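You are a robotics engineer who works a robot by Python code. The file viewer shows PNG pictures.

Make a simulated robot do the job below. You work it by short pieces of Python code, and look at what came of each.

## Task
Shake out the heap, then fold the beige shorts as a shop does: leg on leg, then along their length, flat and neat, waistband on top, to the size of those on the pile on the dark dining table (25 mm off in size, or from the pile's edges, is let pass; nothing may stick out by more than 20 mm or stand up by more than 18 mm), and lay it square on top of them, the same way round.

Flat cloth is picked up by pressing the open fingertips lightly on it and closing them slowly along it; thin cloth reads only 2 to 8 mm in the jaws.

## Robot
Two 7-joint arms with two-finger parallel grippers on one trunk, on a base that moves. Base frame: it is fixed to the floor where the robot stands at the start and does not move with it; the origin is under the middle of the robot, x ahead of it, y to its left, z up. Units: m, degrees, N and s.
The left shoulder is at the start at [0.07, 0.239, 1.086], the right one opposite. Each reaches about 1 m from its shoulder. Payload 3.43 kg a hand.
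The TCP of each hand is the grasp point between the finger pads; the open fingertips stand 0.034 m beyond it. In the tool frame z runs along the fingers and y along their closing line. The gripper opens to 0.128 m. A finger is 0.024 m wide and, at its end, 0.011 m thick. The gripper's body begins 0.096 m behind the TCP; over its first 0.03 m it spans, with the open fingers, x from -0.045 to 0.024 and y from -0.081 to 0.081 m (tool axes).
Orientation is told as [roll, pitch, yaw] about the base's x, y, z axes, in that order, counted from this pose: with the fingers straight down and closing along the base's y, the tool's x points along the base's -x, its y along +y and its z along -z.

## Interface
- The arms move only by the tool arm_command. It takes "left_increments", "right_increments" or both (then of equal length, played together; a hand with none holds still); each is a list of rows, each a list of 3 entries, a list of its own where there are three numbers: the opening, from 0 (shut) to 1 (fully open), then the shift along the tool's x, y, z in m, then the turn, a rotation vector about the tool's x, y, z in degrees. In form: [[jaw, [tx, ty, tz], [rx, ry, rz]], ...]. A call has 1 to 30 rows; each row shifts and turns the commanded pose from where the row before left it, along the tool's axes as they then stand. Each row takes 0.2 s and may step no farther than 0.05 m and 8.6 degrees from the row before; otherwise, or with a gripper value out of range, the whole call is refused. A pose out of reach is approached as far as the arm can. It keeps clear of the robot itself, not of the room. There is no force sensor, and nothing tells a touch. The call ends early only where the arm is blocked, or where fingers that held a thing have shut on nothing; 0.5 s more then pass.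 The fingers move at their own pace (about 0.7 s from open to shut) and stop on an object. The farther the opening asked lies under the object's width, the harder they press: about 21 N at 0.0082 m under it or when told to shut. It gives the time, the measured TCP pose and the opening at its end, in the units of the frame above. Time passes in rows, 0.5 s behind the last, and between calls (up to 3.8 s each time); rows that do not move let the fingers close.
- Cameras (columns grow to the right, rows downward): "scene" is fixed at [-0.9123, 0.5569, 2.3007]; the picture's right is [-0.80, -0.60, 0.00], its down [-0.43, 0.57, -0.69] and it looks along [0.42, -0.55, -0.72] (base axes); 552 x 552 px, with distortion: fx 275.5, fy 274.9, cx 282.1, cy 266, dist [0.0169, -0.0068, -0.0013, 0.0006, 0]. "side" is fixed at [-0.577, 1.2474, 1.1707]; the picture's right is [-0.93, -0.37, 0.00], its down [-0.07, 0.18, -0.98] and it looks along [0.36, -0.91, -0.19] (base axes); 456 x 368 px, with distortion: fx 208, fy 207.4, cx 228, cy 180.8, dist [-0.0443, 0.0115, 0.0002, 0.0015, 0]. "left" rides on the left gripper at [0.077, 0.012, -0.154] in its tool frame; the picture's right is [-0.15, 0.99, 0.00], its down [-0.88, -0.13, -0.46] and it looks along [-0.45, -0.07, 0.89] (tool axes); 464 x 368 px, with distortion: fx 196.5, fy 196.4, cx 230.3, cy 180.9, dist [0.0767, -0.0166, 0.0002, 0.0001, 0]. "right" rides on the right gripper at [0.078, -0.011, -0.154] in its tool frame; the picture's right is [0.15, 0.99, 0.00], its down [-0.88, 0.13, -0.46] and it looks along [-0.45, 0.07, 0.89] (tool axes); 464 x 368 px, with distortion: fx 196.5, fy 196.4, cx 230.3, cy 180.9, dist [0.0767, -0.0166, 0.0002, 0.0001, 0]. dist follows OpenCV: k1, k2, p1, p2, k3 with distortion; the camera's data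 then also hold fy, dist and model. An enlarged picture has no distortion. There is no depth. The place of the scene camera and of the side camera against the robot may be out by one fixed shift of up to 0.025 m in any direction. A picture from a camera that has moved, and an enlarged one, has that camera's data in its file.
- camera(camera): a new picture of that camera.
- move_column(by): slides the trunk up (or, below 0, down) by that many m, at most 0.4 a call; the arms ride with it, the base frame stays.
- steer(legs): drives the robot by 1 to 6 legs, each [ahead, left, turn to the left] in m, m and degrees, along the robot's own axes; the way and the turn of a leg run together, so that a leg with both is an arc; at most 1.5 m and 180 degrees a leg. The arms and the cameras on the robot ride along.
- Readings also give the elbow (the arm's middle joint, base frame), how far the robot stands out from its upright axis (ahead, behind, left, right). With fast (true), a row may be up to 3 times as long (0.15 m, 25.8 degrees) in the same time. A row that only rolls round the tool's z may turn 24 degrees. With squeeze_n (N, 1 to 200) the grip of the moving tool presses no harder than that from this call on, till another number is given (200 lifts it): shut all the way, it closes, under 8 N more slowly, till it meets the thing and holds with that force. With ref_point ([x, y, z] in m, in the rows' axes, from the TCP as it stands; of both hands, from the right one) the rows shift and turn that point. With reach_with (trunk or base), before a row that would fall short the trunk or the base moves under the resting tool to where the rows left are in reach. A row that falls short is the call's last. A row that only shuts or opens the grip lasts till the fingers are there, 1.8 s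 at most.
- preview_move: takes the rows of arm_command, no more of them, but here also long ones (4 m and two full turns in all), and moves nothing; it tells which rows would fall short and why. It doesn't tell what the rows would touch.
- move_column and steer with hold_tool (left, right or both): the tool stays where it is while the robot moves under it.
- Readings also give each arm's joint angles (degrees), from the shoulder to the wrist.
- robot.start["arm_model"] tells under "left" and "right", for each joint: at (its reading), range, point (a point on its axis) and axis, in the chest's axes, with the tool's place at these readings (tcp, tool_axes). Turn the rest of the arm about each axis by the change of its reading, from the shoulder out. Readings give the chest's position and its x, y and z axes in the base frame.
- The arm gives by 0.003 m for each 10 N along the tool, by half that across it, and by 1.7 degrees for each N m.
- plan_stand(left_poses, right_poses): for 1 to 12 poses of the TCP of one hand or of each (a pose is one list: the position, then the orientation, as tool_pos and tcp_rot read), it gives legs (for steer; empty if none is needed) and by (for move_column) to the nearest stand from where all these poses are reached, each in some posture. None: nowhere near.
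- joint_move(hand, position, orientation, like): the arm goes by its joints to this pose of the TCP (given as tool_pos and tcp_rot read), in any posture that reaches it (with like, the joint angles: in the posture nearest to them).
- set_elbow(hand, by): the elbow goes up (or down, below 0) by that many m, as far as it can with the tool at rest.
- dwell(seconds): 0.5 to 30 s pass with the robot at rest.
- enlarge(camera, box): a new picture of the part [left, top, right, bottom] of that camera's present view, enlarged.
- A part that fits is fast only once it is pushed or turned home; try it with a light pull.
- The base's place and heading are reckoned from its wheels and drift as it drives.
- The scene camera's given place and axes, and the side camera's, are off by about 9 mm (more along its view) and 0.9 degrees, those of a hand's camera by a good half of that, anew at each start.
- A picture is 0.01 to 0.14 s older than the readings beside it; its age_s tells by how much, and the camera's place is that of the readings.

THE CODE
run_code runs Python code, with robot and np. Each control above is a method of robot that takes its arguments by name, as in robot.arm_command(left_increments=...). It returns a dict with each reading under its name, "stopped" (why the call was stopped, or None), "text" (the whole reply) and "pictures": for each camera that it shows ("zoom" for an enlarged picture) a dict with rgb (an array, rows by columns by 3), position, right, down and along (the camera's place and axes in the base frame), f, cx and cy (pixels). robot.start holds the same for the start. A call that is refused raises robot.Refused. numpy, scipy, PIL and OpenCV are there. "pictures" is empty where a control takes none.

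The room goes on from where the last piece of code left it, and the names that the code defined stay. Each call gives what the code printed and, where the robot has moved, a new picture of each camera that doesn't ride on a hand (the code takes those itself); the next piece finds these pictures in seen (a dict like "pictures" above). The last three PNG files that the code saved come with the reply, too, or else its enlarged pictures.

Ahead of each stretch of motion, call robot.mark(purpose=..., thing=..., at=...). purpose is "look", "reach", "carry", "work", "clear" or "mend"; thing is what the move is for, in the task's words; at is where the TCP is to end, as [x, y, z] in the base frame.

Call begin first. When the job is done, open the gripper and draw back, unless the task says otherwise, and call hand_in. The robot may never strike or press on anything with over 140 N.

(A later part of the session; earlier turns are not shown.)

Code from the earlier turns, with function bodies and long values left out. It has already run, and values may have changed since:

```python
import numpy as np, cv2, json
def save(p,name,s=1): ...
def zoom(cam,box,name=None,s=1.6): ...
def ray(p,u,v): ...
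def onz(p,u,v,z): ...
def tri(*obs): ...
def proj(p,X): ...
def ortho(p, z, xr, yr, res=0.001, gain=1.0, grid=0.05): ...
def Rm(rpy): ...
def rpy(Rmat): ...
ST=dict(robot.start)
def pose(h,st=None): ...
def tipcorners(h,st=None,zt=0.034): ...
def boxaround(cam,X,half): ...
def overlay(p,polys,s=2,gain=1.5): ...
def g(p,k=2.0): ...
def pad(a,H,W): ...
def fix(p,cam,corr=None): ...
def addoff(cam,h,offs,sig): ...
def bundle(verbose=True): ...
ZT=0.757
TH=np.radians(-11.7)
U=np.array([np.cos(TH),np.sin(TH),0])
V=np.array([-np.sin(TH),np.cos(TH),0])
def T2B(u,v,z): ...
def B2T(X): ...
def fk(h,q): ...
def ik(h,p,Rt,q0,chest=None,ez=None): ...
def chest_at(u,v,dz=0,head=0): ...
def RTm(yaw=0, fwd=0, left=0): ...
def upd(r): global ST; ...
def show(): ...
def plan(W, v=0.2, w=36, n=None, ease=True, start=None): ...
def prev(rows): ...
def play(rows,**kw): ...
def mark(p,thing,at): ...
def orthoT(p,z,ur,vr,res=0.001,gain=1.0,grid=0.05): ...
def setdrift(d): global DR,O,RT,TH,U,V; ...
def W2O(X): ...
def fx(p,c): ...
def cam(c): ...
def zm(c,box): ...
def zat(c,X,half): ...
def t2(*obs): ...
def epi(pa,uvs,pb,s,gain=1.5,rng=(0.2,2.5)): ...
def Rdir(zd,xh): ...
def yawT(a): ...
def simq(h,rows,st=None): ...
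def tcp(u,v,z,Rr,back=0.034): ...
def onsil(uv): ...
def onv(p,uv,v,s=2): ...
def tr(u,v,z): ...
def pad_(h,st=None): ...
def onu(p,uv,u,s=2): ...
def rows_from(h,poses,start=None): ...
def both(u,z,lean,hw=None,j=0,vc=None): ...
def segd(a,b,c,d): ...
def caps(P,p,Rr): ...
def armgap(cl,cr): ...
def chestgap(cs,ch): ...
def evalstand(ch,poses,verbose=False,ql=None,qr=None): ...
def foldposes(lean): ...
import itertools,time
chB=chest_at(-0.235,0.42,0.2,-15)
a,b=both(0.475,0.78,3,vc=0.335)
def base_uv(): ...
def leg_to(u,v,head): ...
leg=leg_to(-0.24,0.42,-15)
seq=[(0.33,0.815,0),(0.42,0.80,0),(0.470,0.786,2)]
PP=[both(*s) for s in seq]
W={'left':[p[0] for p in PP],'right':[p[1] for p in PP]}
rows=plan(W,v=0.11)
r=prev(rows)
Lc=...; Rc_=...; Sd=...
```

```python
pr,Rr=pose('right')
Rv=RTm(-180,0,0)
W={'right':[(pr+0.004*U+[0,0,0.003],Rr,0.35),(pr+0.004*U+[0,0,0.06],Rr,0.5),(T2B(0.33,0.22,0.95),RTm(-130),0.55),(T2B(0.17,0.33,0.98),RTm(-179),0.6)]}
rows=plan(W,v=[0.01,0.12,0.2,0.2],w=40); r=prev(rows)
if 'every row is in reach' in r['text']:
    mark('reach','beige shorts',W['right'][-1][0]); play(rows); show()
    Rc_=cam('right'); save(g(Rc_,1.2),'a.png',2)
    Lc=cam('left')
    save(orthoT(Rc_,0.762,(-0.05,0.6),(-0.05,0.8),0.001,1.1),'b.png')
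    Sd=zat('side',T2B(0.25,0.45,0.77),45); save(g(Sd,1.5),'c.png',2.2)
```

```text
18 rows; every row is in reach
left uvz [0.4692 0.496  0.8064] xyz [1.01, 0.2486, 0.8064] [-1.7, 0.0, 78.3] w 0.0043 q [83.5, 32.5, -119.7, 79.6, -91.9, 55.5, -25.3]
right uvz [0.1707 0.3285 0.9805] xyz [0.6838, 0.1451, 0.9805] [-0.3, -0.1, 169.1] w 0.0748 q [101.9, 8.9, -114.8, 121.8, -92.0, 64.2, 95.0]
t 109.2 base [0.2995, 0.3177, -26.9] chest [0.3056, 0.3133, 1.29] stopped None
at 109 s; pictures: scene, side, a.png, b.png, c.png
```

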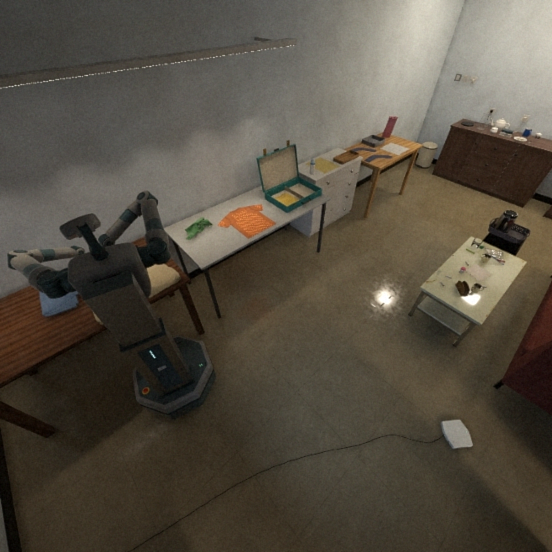

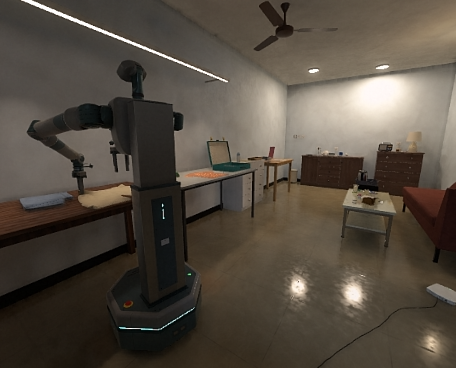

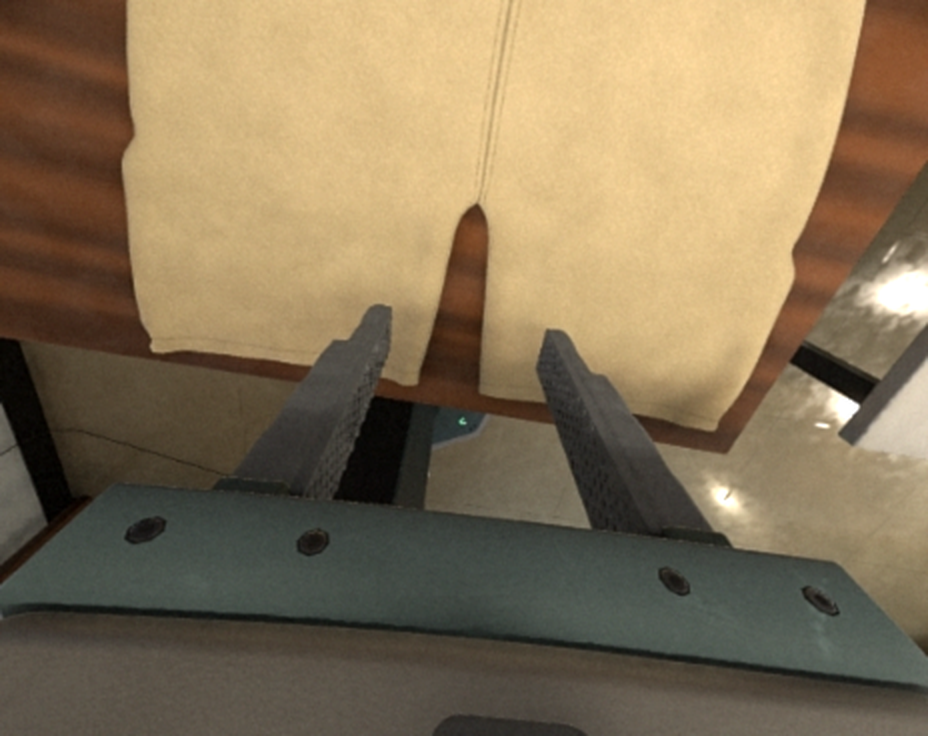

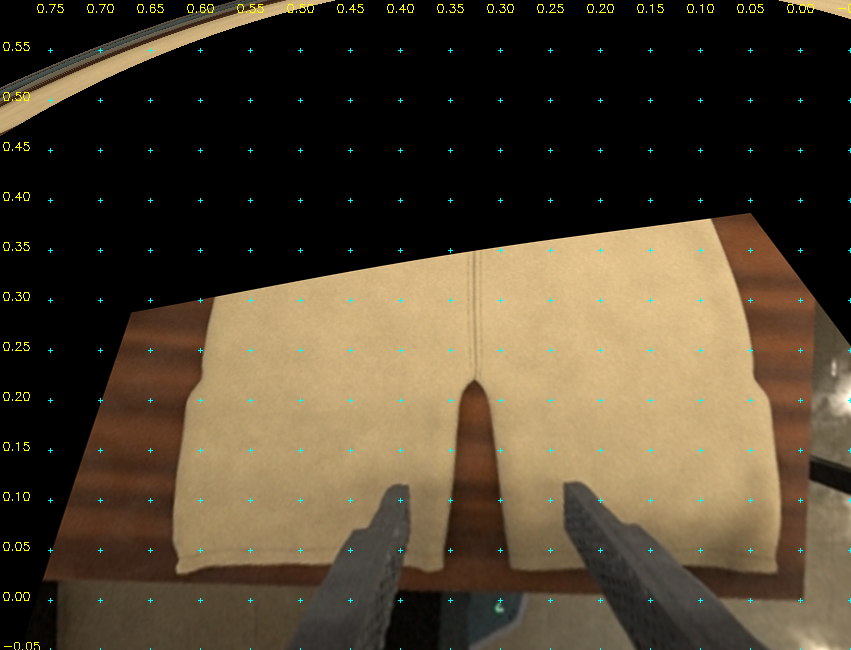

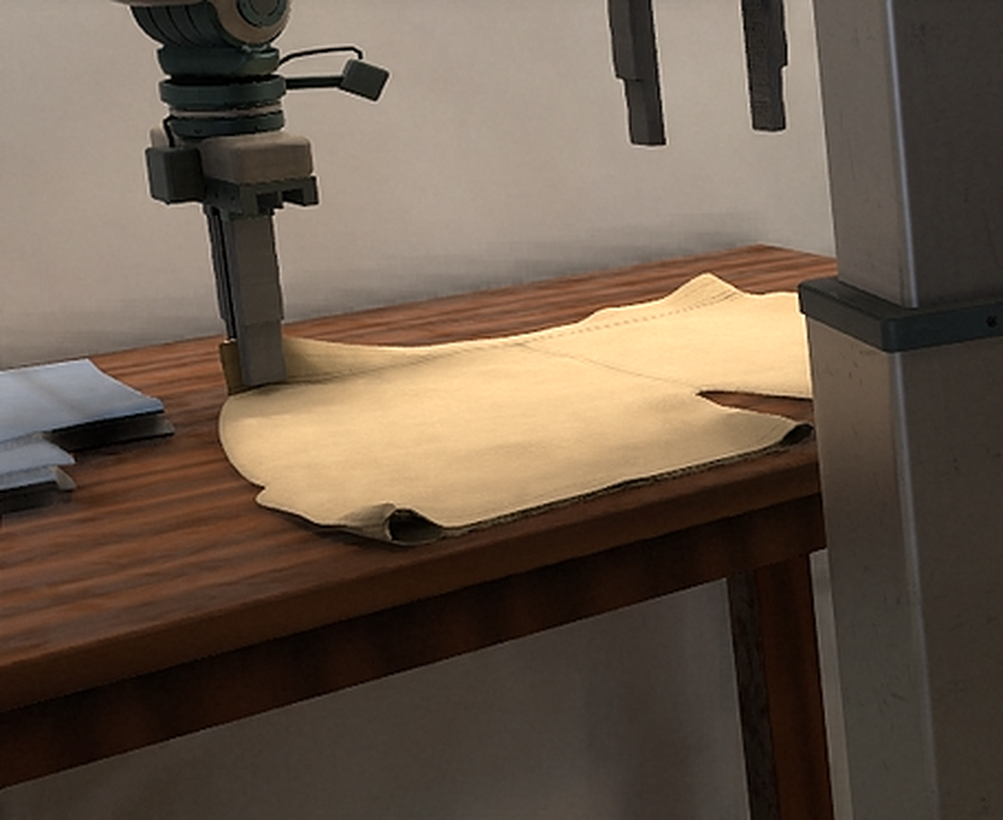

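```python
Sd=zat('side',T2B(0.47,0.22,0.77),19); save(g(Sd,1.3),'a.png',2.2)
def fingerbox(h,st=None):
    st=st or ST; p,Rr=pose(h,st); w=st[h+'_grip_width']/2; out=[]
    for s in(1,-1):
        out.append(np.array([p+Rr@np.array([0.012,s*(w+b),z]) for b,z in[(0,0.0),(0,0.034),(0.011,0.034),(0.011,0.0)]]))
    return out
RF=zm('right',[165,135,305,215]); STB=dict(ST)
save(overlay(RF,fingerbox('right'),2,1.3),'b.png')
print([((proj(RF,b)+0.5)*2-0.5).round(1).tolist() for b in fingerbox('right')])
RE1=zm('right',[0,140,110,200]); RE2=zm('right',[320,150,430,240])
save(np.hstack([g(RE1,1.6),g(RE2,1.6)]),'c.png',1.6)
```

```text
[[[747.6, 409.9], [700.2, 308.2], [771.3, 318.2], [831.2, 421.3]], [[159.8, 330.0], [203.5, 238.2], [128.3, 227.6], [70.5, 317.8]]]
at 109 s; pictures: a.png, b.png, c.png
```

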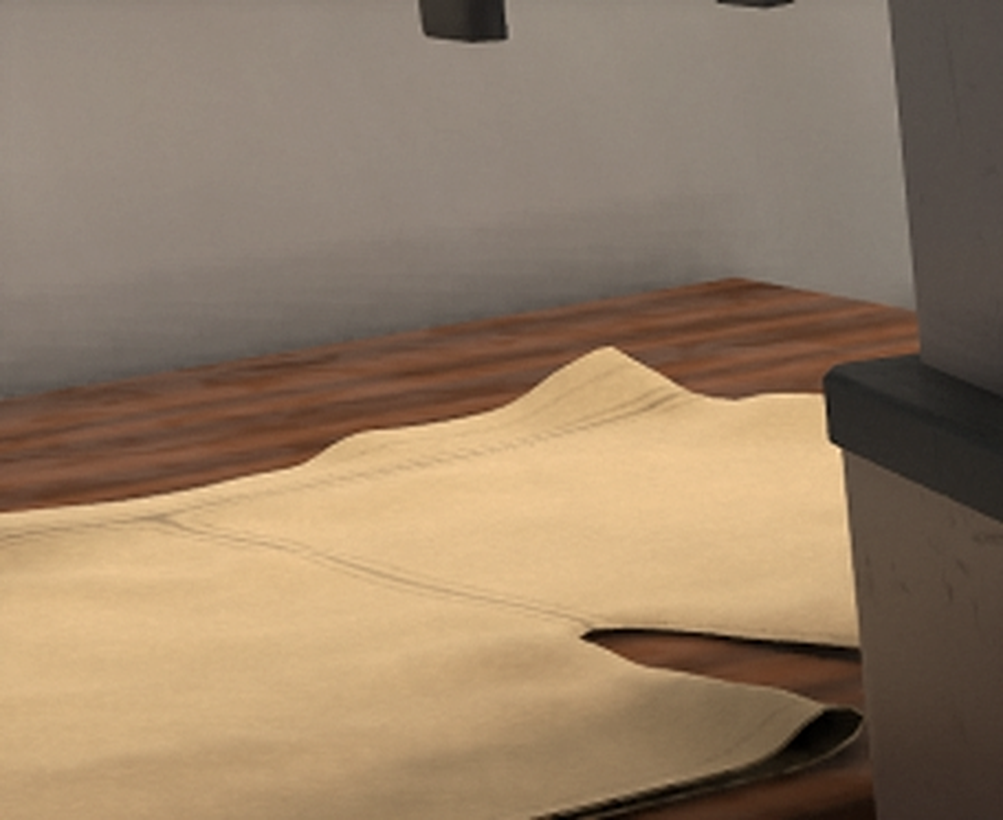

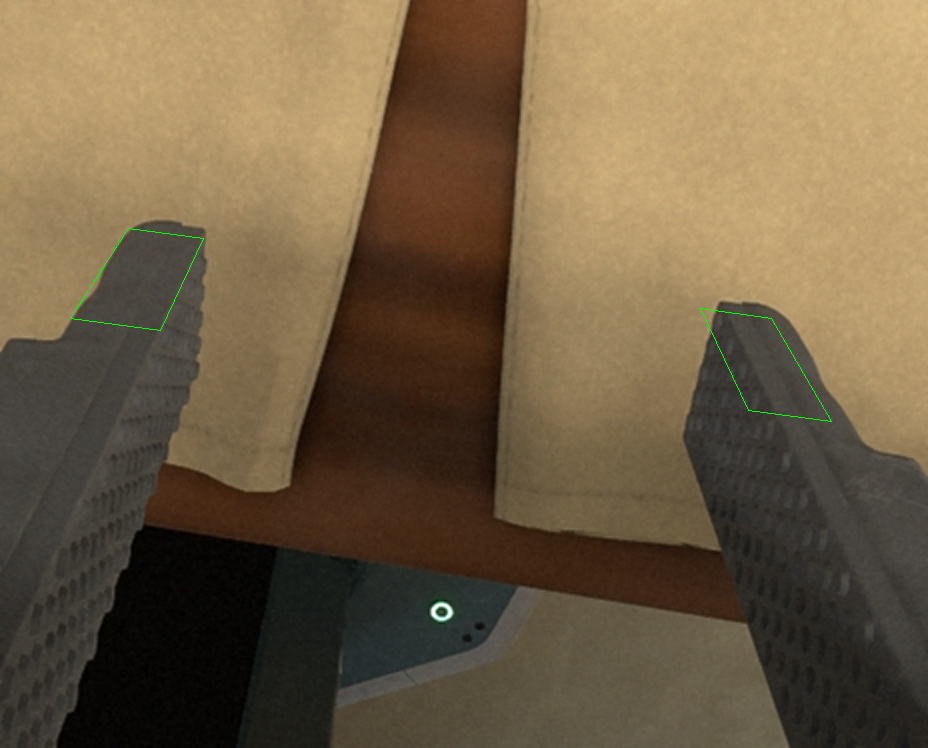

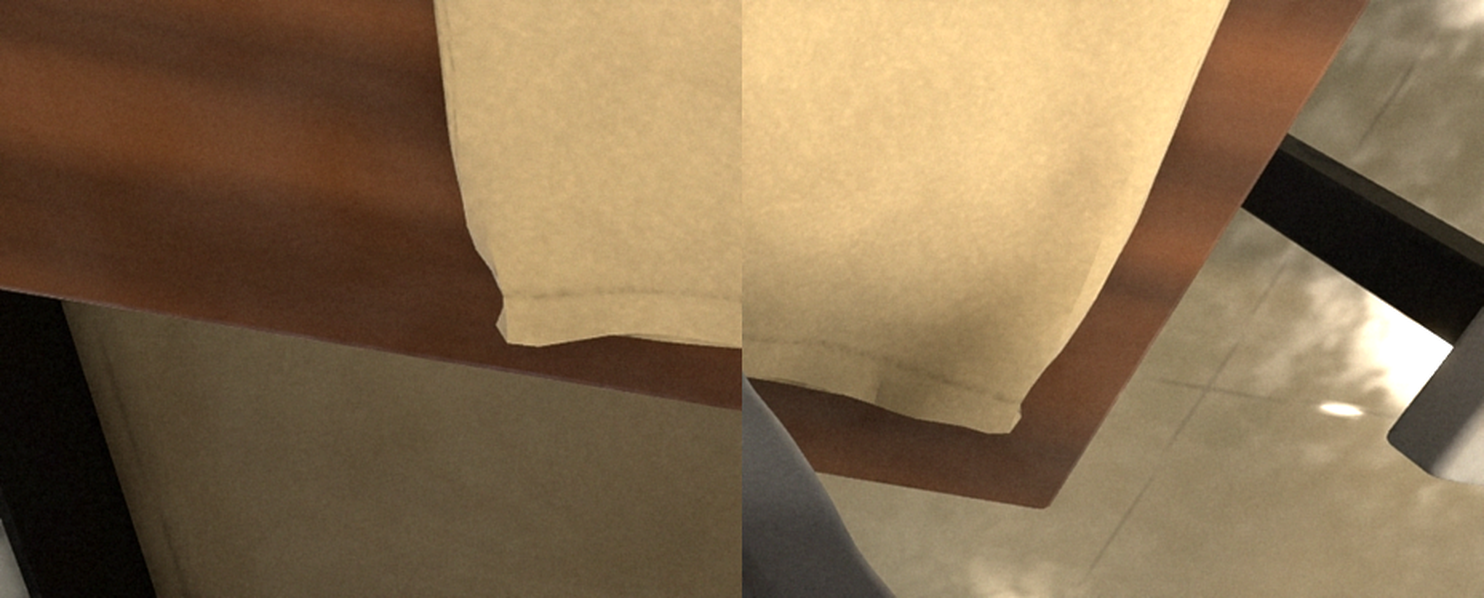

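```python
def tz(p,u,v,z,s=1): return B2T(onz(p,u/s,v/s,z)).round(4)
print('table corner',tz(RE2,1046-742,510,ZT,1.6),'edge',tz(RE2,820-742,473,ZT,1.6),tz(RE1,5,290,ZT,1.6),tz(RE1,735,408,ZT,1.6),tz(RF,450,577,ZT,2),'right edge',tz(RE2,1365-742,5,ZT,1.6))
print('L hem',tz(RE1,505,343,0.772,1.6),tz(RE1,467,225,0.765,1.6),tz(RE1,445,100,0.765,1.6))
print('R hem',tz(RE2,1012-742,432,0.772,1.6),tz(RE2,1090-742,310,0.768,1.6),tz(RE2,1160-742,170,0.765,1.6))
print('inner',tz(RF,290,487,0.765,2),tz(RF,496,517,0.765,2),'crotch',tz(Rc_,477,203,0.762,2),'seam',tz(Rc_,511,3,0.762,2))
Rp=RTm(-179.9); pp=tcp(0.068,0.606,ZT+0.05,Rp)
rows=plan({'right':[(tcp(0.10,0.52,0.88,Rp),Rp,0.45),(pp,Rp,0.45)]},v=0.2); r=prev(rows)
print(simq('right',rows['right'])[-1])
```

```text
table corner [-0.0049 -0.009   0.757 ] edge [-0.0026  0.0756  0.757 ] [0.0168 0.7615 0.757 ] [0.0121 0.5647 0.757 ] [0.0027 0.2986 0.757 ] right edge [ 0.185  -0.0157  0.757 ]
L hem [0.032  0.6152 0.772 ] [0.0622 0.6243 0.765 ] [0.0967 0.6234 0.765 ]
R hem [0.0341 0.0307 0.772 ] [0.0803 0.0239 0.768 ] [0.1286 0.0236 0.765 ]
inner [0.0336 0.356  0.765 ] [0.0335 0.2887 0.765 ] crotch [0.2204 0.3254 0.762 ] seam [0.3479 0.3251 0.762 ]
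10 rows; right hand would fall short: row 9, 10 (row 9: the arm would meet the robot's body; short by 0.019 m and 0.0 degrees; no clear posture reaches the last pose from here; it does with the base 0.0 m ahead and 0.1 to the left; it does with the tool turned by [15.0, -3.0, 0.0] degrees about the base axes; with reach_with the robot looks for a place from which the rows are in reach)
(array([  39.8,  -20. ,  -90. ,   95.1, -137.5,  108.2,   91.5]), 0.0026, 0.9, array([0.06, 0.27, 0.99]))
at 109 s; pictures: scene, side
```

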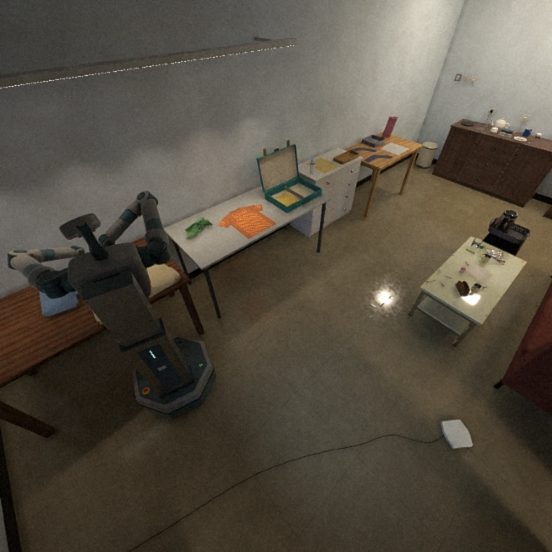

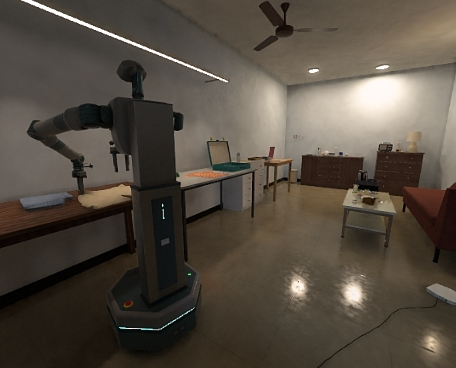

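```python
def chest_now(du=0,dv=0,dh=0,dz=0):
    u,v,h=base_uv(); return chest_at(u+du+0.005,v+dv,0.203+dz,h+dh)
Rp=RTm(180); res=[]
qr0=np.array([50,-15,-100,95,-125,95,100.]); ql0=np.array([73,-3,-105,47,-103,58,150.])
for du,dv,dh,dz in itertools.product((-0.04,0,0.04),(0,0.03,0.06),(-8,0,8),(0,-0.1)):
    ch=chest_now(du,dv,dh,dz)
    vmax=0.58
    for vv in np.arange(0.60,0.72,0.015):
        if ik('right',tcp(0.068,vv,ZT,Rp),Rp,qr0,ch)[1]<0.002: vmax=vv
        else: break
    Rl=RTm(255,15,-5); p=tcp(0.469,0.156,0.775,Rl); sh=ch[0]+ch[1]@np.array([0.066,0.238,0]); d=np.linalg.norm(p-0.236*Rl[:,2]-sh)
    res.append((round(vmax,3),round(d,3),du,dv,dh,dz))
for a in sorted([r for r in res if r[0]>=0.64],key=lambda a:a[1])[:12]: print(a)
print([r for r in res if r[2:]==(0,0,0,0)])
```

```text
(np.float64(0.645), np.float64(0.709), 0.04, 0.06, -8, 0)
(np.float64(0.645), np.float64(0.712), 0.04, 0.06, 0, -0.1)
(np.float64(0.645), np.float64(0.72), 0.04, 0.03, 0, 0)
(np.float64(0.645), np.float64(0.722), 0.04, 0.03, 8, -0.1)
(np.float64(0.645), np.float64(0.731), 0.04, 0, 8, 0)
(np.float64(0.645), np.float64(0.739), 0, 0.06, 0, -0.1)
(np.float64(0.675), np.float64(0.74), 0.04, 0.06, 0, 0)
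(np.float64(0.675), np.float64(0.743), 0.04, 0.06, 8, -0.1)
(np.float64(0.645), np.float64(0.746), 0, 0.03, 0, 0)
(np.float64(0.675), np.float64(0.75), 0.04, 0.03, 8, 0)
(np.float64(0.66), np.float64(0.751), 0, 0.03, 8, -0.1)
(np.float64(0.645), np.float64(0.758), 0, 0, 8, 0)
[(np.float64(0.615), np.float64(0.727), 0, 0, 0, 0)]
at 109 s; pictures: none, as the robot has not moved
```

```python
u,v,h=base_uv(); leg=leg_to(u+0.02,v+0.048,h)
mark('reach','beige shorts',tcp(0.068,0.606,ZT+0.002,Rp))
upd(robot.steer(legs=[leg],hold_tool='left')); show(); print(base_uv())
Rp=RTm(-179.9); pp=tcp(0.068,0.606,ZT+0.05,Rp)
r=prev(plan({'right':[(tcp(0.10,0.53,0.88,Rp),Rp,0.45),(pp,Rp,0.45),(tcp(0.068,0.615,ZT,Rp),Rp,0.45)]},v=0.2))
rows=plan({'right':[(tcp(0.10,0.53,0.88,Rp),Rp,0.45),(pp,Rp,0.45)]},v=0.2)
if 'every row is in reach' in r['text']:
    play(rows); show()
    Rc2=cam('right'); save(g(Rc2,1.3),'a.png',2)
    save(orthoT(Rc2,0.763,(-0.03,0.25),(0.42,0.75),0.0004,1.2,0.02),'b.png')
    Sd=zat('side',T2B(0.07,0.6,0.78),19); save(g(Sd,1.5),'c.png',2.2)
```

```text
left uvz [0.4699 0.4968 0.8062] xyz [1.0109, 0.2492, 0.8062] [-1.8, 0.0, 78.3] w 0.0041 q [83.3, 28.2, -119.1, 81.0, -93.6, 56.5, -19.1]
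right uvz [0.1909 0.3781 0.9805] xyz [0.7136, 0.1895, 0.9805] [-0.3, -0.1, 169.2] w 0.0748 q [101.9, 8.8, -114.8, 121.8, -91.9, 64.2, 95.0]
t 111.3 base [0.3333, 0.3609, -26.9] chest [0.3355, 0.3575, 1.29] stopped None
(np.float64(-0.21625703283435022), np.float64(0.468785874093581), np.float64(-15.2))
10 rows; every row is in reach
left uvz [0.4695 0.4971 0.8069] xyz [1.0106, 0.2496, 0.8069] [-1.8, 0.0, 78.3] w 0.0041 q [83.3, 28.2, -119.1, 81.1, -93.5, 56.6, -19.0]
right uvz [0.0679 0.6052 0.8414] xyz [0.6392, 0.4369, 0.8414] [0.0, -0.1, 168.5] w 0.0568 q [68.7, -20.0, -111.7, 105.3, -113.3, 82.5, 115.4]
t 114.3 base [0.3333, 0.3609, -26.9] chest [0.3353, 0.3586, 1.2896] stopped None
at 114 s; pictures: scene, side, a.png, b.png, c.png
```

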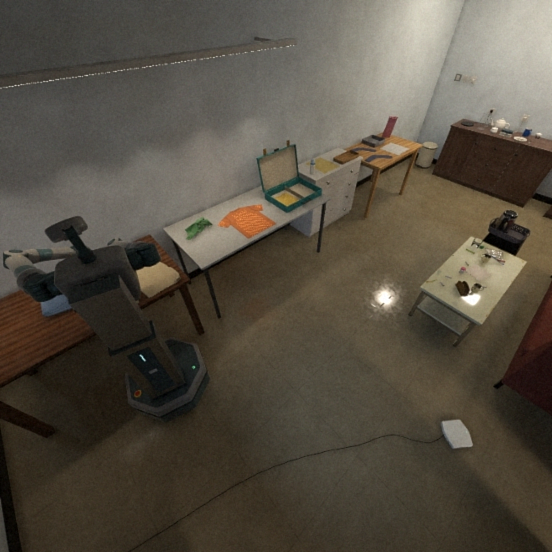

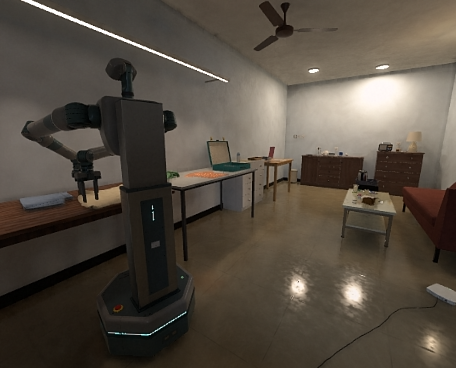

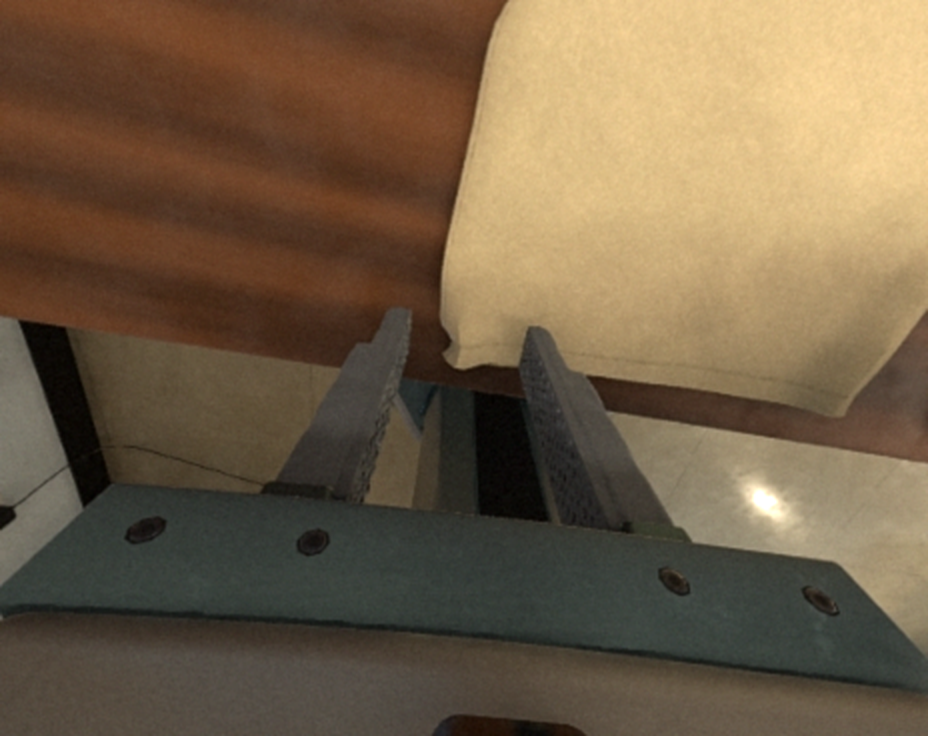

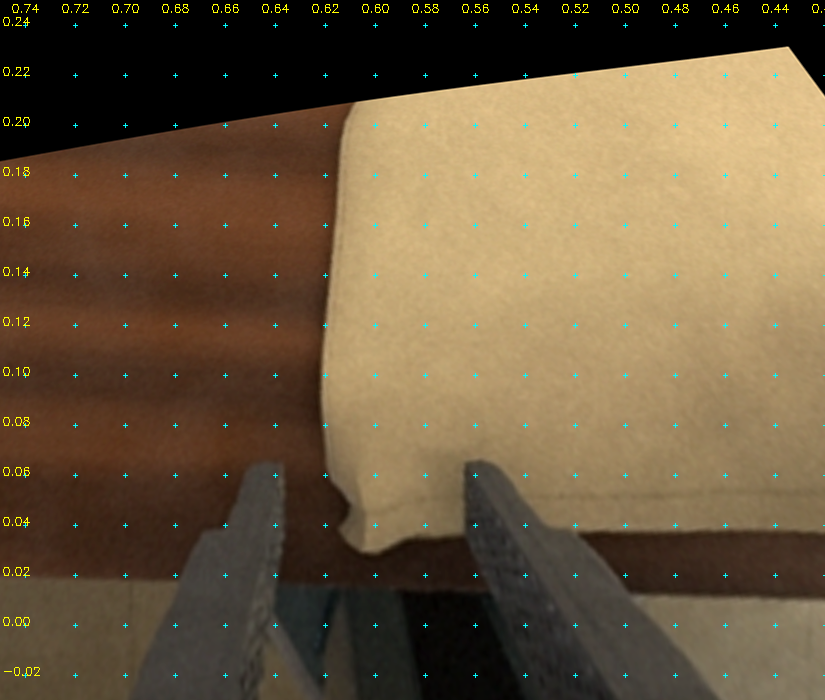

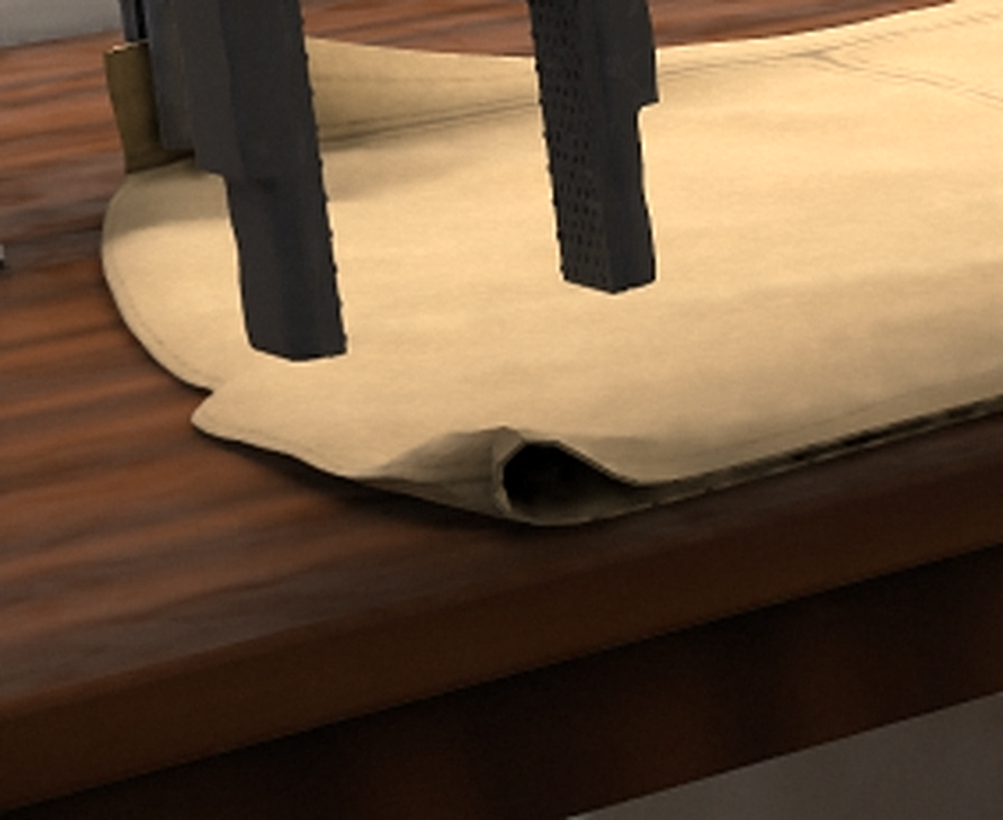

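```python
def pinch_rows(h,c0,c1,Rr,w0,n=8,w1=0.008):
    # c0,c1: fingertip-centre (base frame) at the start and at the end of closing
    P=[]
    for i in range(1,n+1):
        s=i/n; P.append((c0+(c1-c0)*s-0.034*Rr[:,2],Rr,(w0+(w1-w0)*s)/0.128))
    P.append((P[-1][0],Rr,0.0)); return P
c0=T2B(0.070,0.599,ZT+0.002); c1=T2B(0.070,0.578,ZT+0.002)
rows=plan({'right':[(c0+[0,0,0.015]-0.034*Rp[:,2],Rp,0.45),(c0-0.034*Rp[:,2],Rp,0.45)]},v=[0.08,0.03])
mark('reach','beige shorts',c0-0.034*Rp[:,2]); play(rows); show()
Sd=zat('side',T2B(0.07,0.6,0.78),19); save(g(Sd,1.5),'a.png',2.2)
print('tip z',ST['right_tool_pos'][2]-0.034)
```

```text
left uvz [0.4694 0.4971 0.8071] xyz [1.0105, 0.2496, 0.8071] [-1.8, 0.0, 78.3] w 0.0041 q [83.2, 28.2, -119.1, 80.9, -93.5, 56.5, -19.1]
right uvz [0.0699 0.5989 0.7957] xyz [0.6399, 0.4303, 0.7957] [0.3, -0.1, 168.5] w 0.0568 q [62.4, -17.8, -113.7, 101.4, -118.8, 82.5, 111.6]
t 115.8 base [0.3333, 0.3609, -26.9] chest [0.3345, 0.3586, 1.2902] stopped None
tip z 0.7616999999999999
at 116 s; pictures: scene, side, a.png
```

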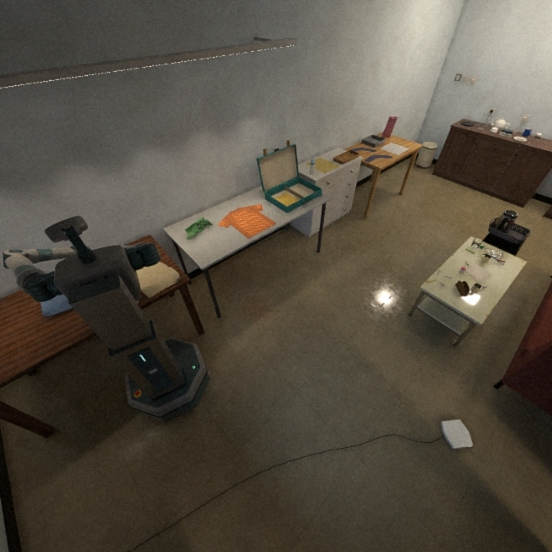

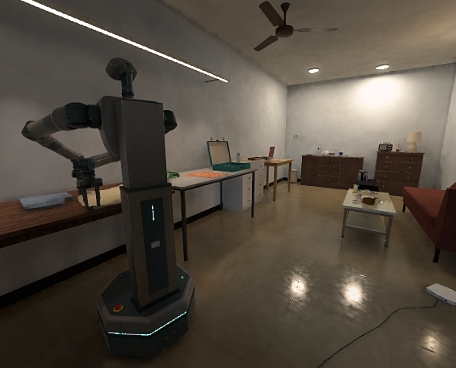

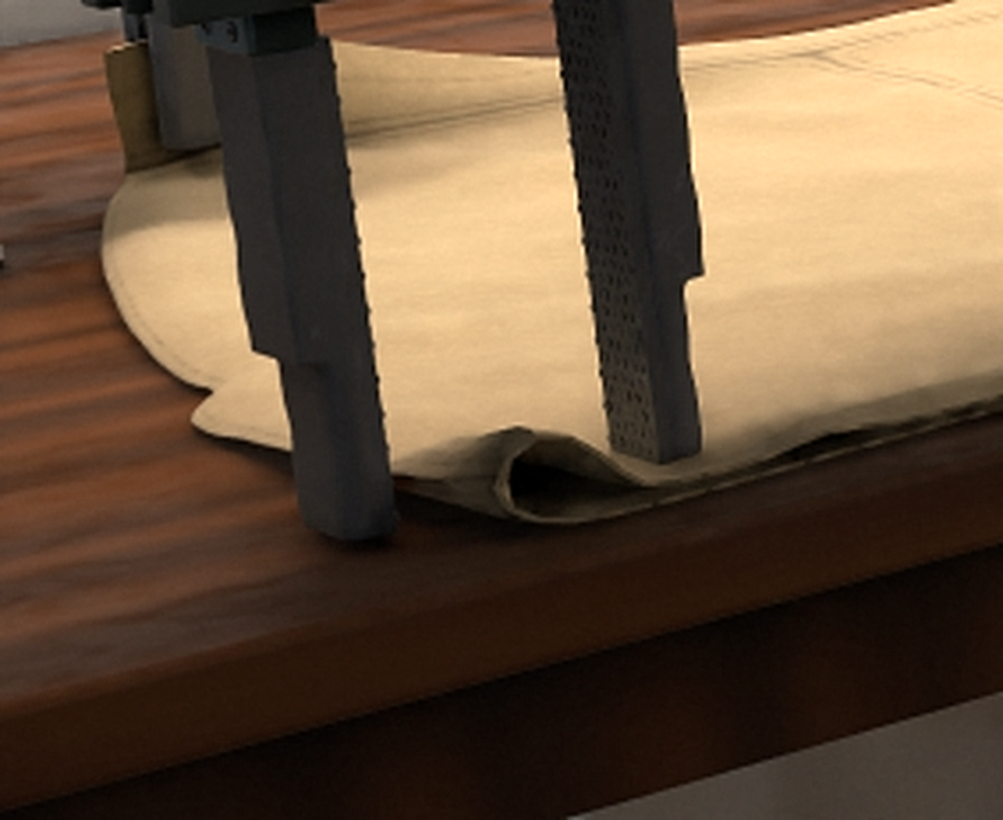

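```python
pr,Rr=pose('right'); c0=pr+0.034*Rr[:,2]-[0,0,0.0005]; c1=c0-0.021*V
play({'right':rows_from('right',pinch_rows('right',c0,c1,Rr,0.057,7))}); show()
Sd=zat('side',T2B(0.07,0.6,0.78),19); save(g(Sd,1.5),'a.png',2.2)
RF=zm('right',[150,90,330,233]); save(g(RF,1.3),'b.png',2)
```

```text
left uvz [0.4697 0.4968 0.8071] xyz [1.0107, 0.2492, 0.8071] [-1.8, 0.0, 78.3] w 0.0041 q [83.3, 28.2, -119.1, 80.9, -93.5, 56.6, -19.2]
right uvz [0.0696 0.579  0.7959] xyz [0.6356, 0.4109, 0.7959] [-0.2, 0.1, 168.4] w 0.0044 q [63.0, -15.1, -114.0, 104.8, -119.9, 82.3, 112.4]
t 118.2 base [0.3333, 0.3609, -26.9] chest [0.3347, 0.3586, 1.2901] stopped None
at 118 s; pictures: scene, side, a.png, b.png
```

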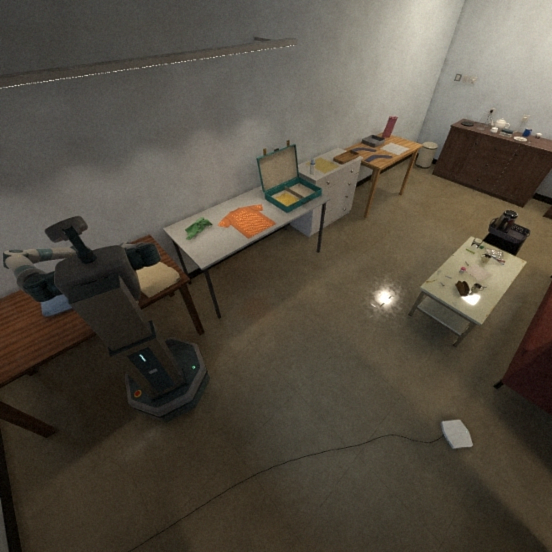

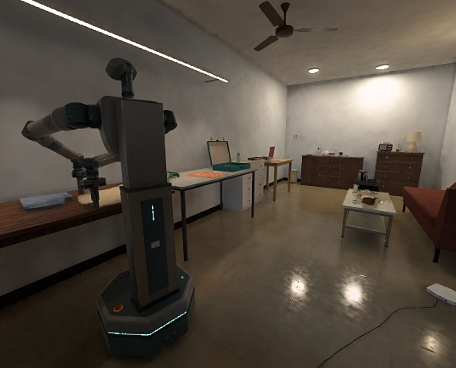

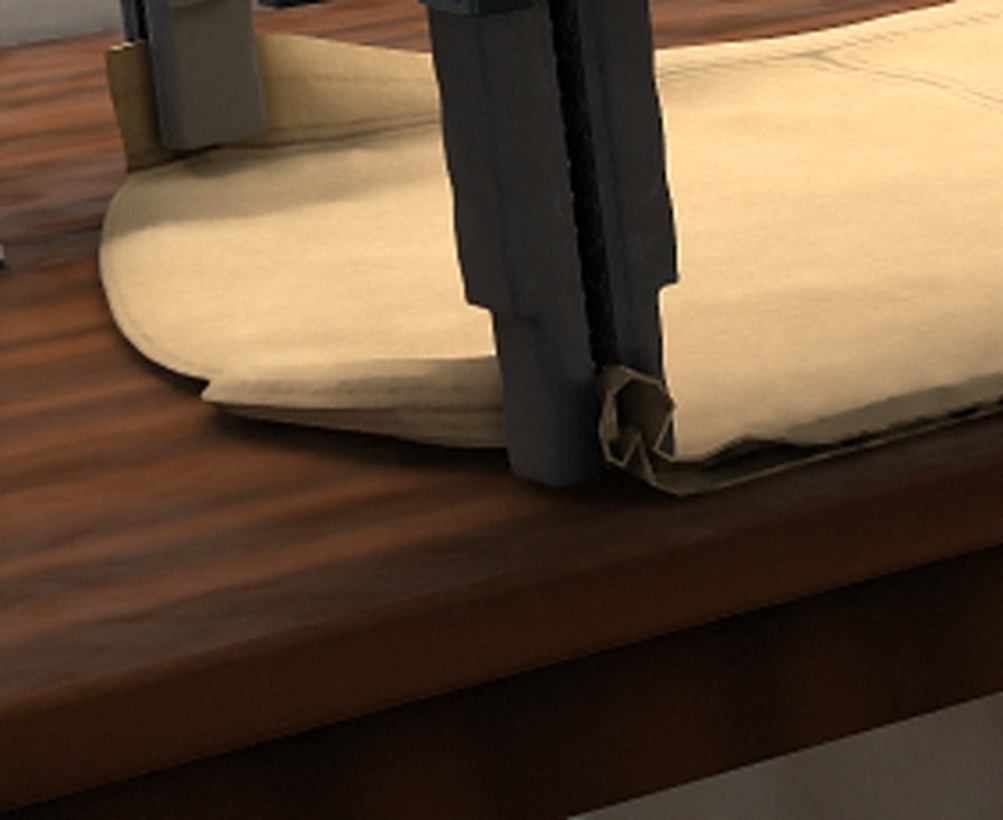

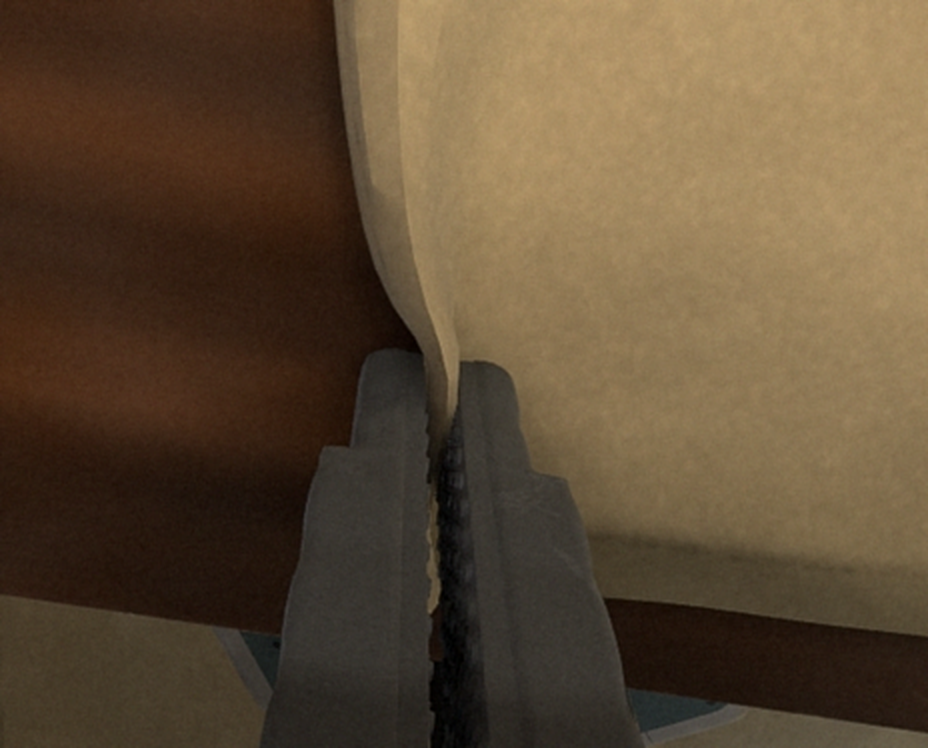

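```python
vc=0.324
def fold1(th):
    s=th/180; c=np.cos(np.radians(th)); sn=np.sin(np.radians(th))
    Rl=RTm(90+170*s, 2-10*sn+20*s**3, -6*s**2)
    Rr=RTm(-179.9, -12*sn**2*(s>0.2)*min(1,(s-0.2)/0.2) if s>0.2 else 0, 25*max(0,(s-0.35)/0.65))
    rn=0.255-0.009*s
    return (tcp(0.4705-0.012*sn,vc+0.173*c,0.773+0.004*s+0.138*sn,Rl),Rl,0),(tcp(0.0696,vc+rn*c,0.762+0.013*s+0.236*sn,Rr),Rr,0)
PP=[fold1(t) for t in range(15,181,15)]
W={'left':[p[0] for p in PP],'right':[p[1] for p in PP]}
rows=plan(W,v=0.17,w=36); r=prev(rows)
for h in rows:
    for o in simq(h,rows[h])[::-5][::-1]: print(h,o)
print([round(float(np.linalg.norm((a[0]+0.034*a[1][:,2])-(b[0]+0.034*b[1][:,2]))),3) for a,b in [fold1(0)]+PP])
```

```text
26 rows; every row is in reach
left (array([  83.5,   28.1, -118.6,   80.2,  -92.1,   57.5,  -17.3]), 0.0, 0.0, array([0.33, 0.75, 1.23]))
left (array([  89.4,   25.5, -115.1,   79.3,  -81.2,   66.4,   14.2]), 0.0, 0.0, array([0.34, 0.73, 1.27]))
left (array([  92.1,   14.8, -113.7,   70.1,  -73.3,   70.4,   49.1]), 0.0, 0.0, array([0.34, 0.65, 1.29]))
left (array([  90.8,    0.7, -115.9,   56.6,  -71.6,   67.5,   85.1]), 0.0, 0.0, array([0.32, 0.55, 1.28]))
left (array([  86.2,  -10.6, -122.8,   46.6,  -77.3,   57.7,  124.8]), 0.0, 0.0, array([0.28, 0.47, 1.25]))
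left (array([  83.9,  -19.5, -144. ,   45.1,  -79.6,   41.3,  169. ]), 0.0012, 0.6, array([0.25, 0.42, 1.22]))
right (array([  64. ,  -15.1, -112.7,  105.7, -118.6,   83.1,  112.5]), 0.0, 0.0, array([0.17, 0.26, 1.1 ]))
right (array([  75.8,   -8.5,  -98.7,  123.4, -104.4,   91.9,  117.6]), 0.0, 0.0, array([0.2 , 0.2 , 1.18]))
right (array([ 80.4,  15.3, -86.1, 134.2, -85.5,  91.7, 103.6]), 0.0, 0.0, array([0.17, 0.03, 1.22]))
right (array([ 75.3,  48.1, -81.6, 139.8, -86. ,  87.5,  74.9]), 0.0, 0.0, array([ 0.  , -0.15,  1.22]))
right (array([ 62. ,  69.8, -84.4, 131.4, -95.4,  69.6,  43.2]), 0.0, 0.0, array([-0.16, -0.2 ,  1.21]))
right (array([ 50.4,  70. , -88.8, 116.2, -94.8,  51.6,  24.3]), 0.0, 0.0, array([-0.18, -0.2 ,  1.18]))
[0.409, 0.406, 0.403, 0.401, 0.4, 0.4, 0.4, 0.4, 0.4, 0.401, 0.403, 0.405, 0.407]
at 118 s; pictures: scene, side
```

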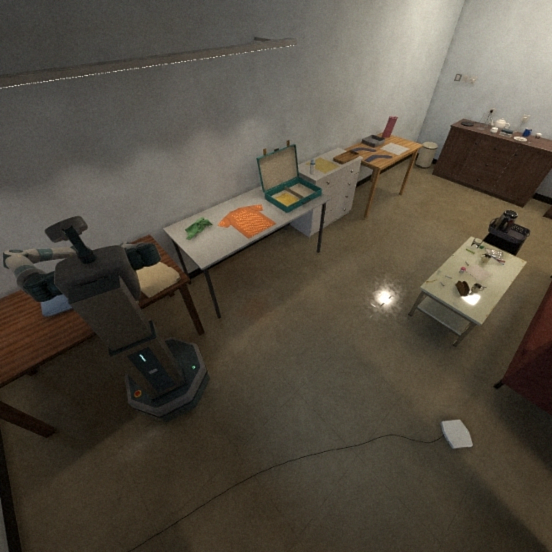

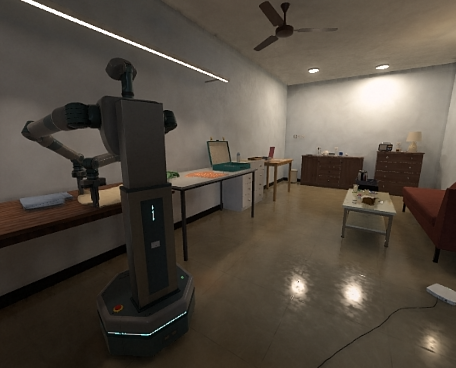

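```python
def fold_go(ths,**kw):
    PP=[fold1(t) for t in ths]; W={'left':[p[0] for p in PP],'right':[p[1] for p in PP]}
    return plan(W,**kw),W
rows,W=fold_go(range(15,106,15),v=0.16,w=34)
mark('work','beige shorts',fold1(180)[1][0]); play(rows); show()
Sd=zat('side',T2B(0.25,0.4,0.86),42); save(g(Sd,1.6),'a.png',2.2)
Lc=cam('left'); Rc_=cam('right'); save(np.hstack([g(Lc,1.6),g(Rc_,1.2)]),'b.png',1.5)
```

```text
left uvz [0.4604 0.2789 0.942 ] xyz [0.9574, 0.0377, 0.942] [1.2, -4.1, 177.4] w 0.0043 q [91.7, 4.9, -114.1, 61.5, -72.1, 69.5, 76.4]
right uvz [0.0761 0.2518 1.0274] xyz [0.5756, 0.0891, 1.0274] [-9.0, -10.9, 170.0] w 0.0036 q [77.7, 39.5, -82.1, 140.5, -84.5, 89.5, 84.7]
t 122.0 base [0.3333, 0.3609, -26.9] chest [0.3344, 0.3555, 1.2894] stopped None
at 123 s; pictures: scene, side, a.png, b.png
```

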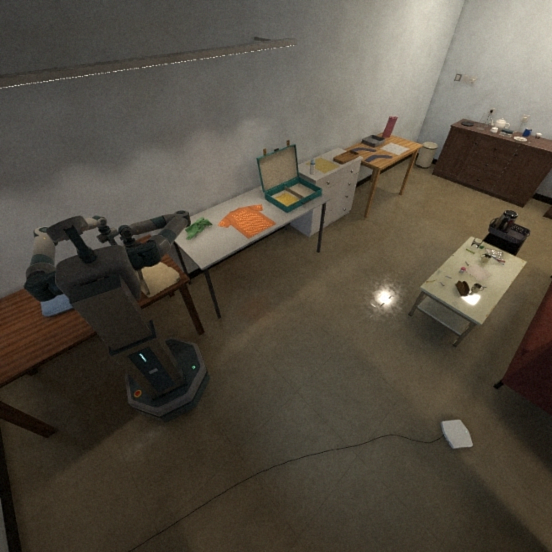

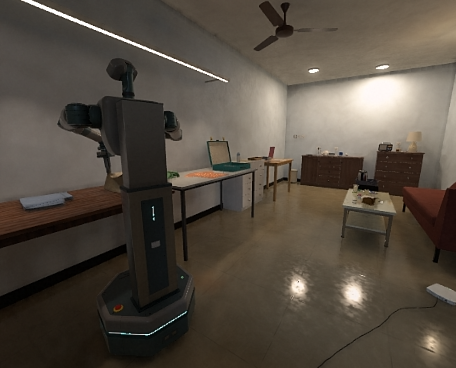

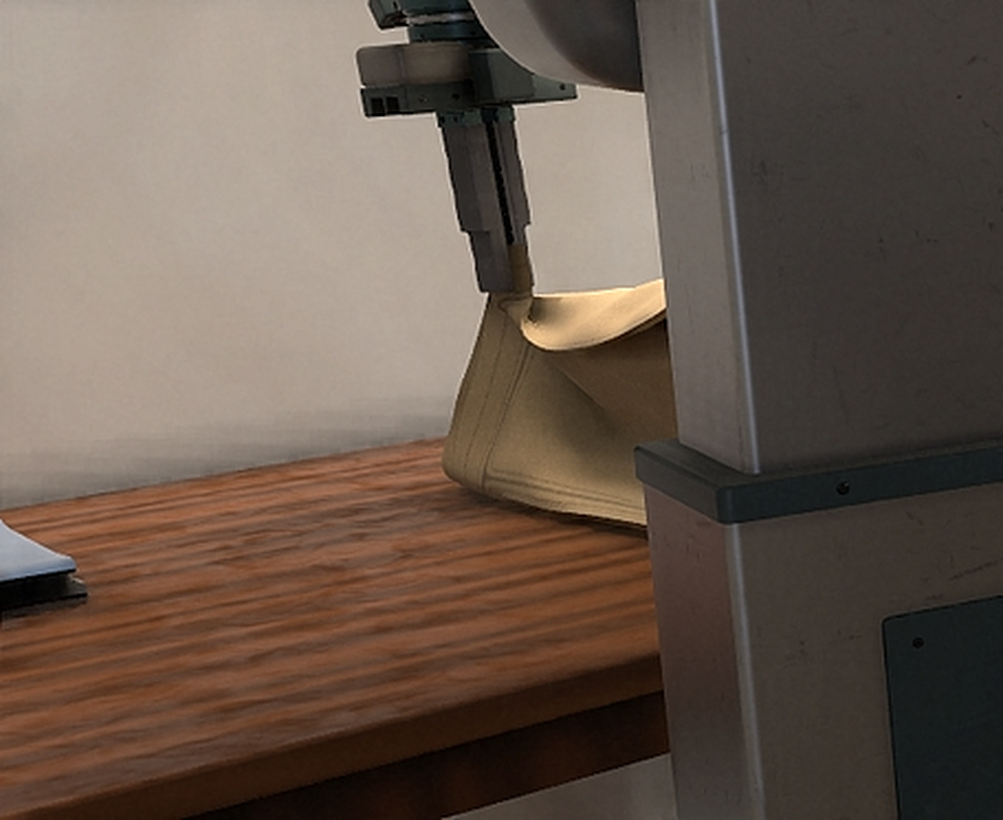

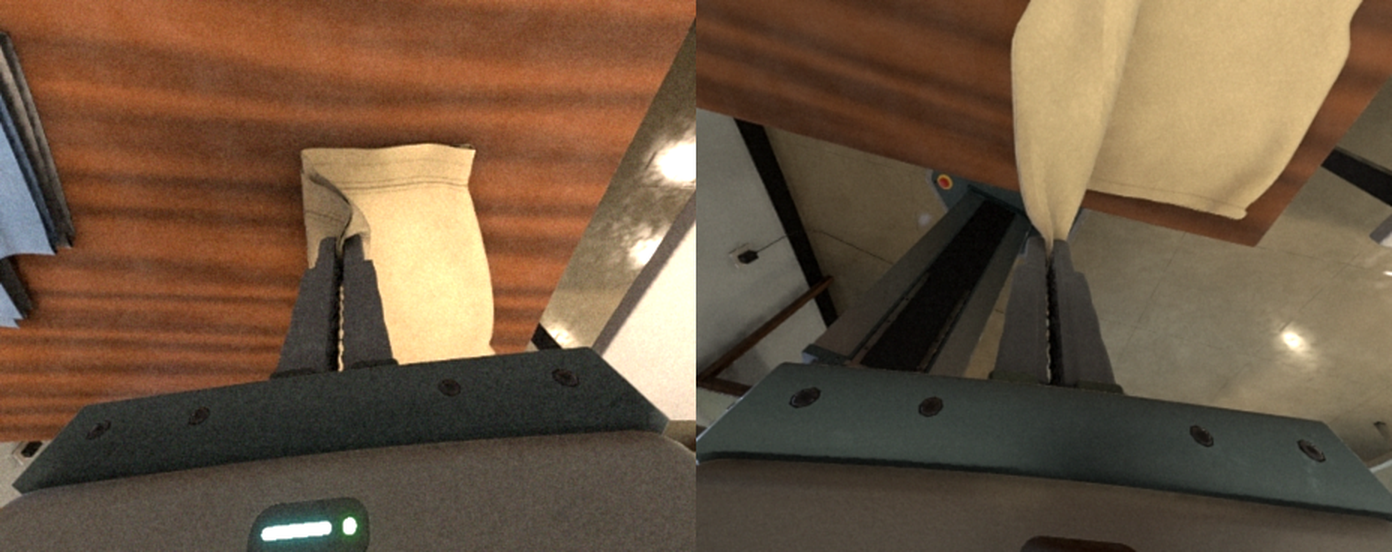

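```python
LZ1=zm('left',[185,80,345,209]); save(g(LZ1,1.4),'a.png',2)
a=orthoT(Lc,0.763,(0.2,0.56),(0.0,0.4),0.0007,1.3,0.05); b=orthoT(Rc_,0.763,(-0.05,0.31),(0.0,0.4),0.0007,1.1,0.05)
save(np.hstack([a,b]),'b.png')
Sc=zat('scene',T2B(0.12,0.2,0.82),30); save(g(Sc,1.4),'c.png',1.6)
```

```text
at 124 s; pictures: a.png, b.png, c.png
```

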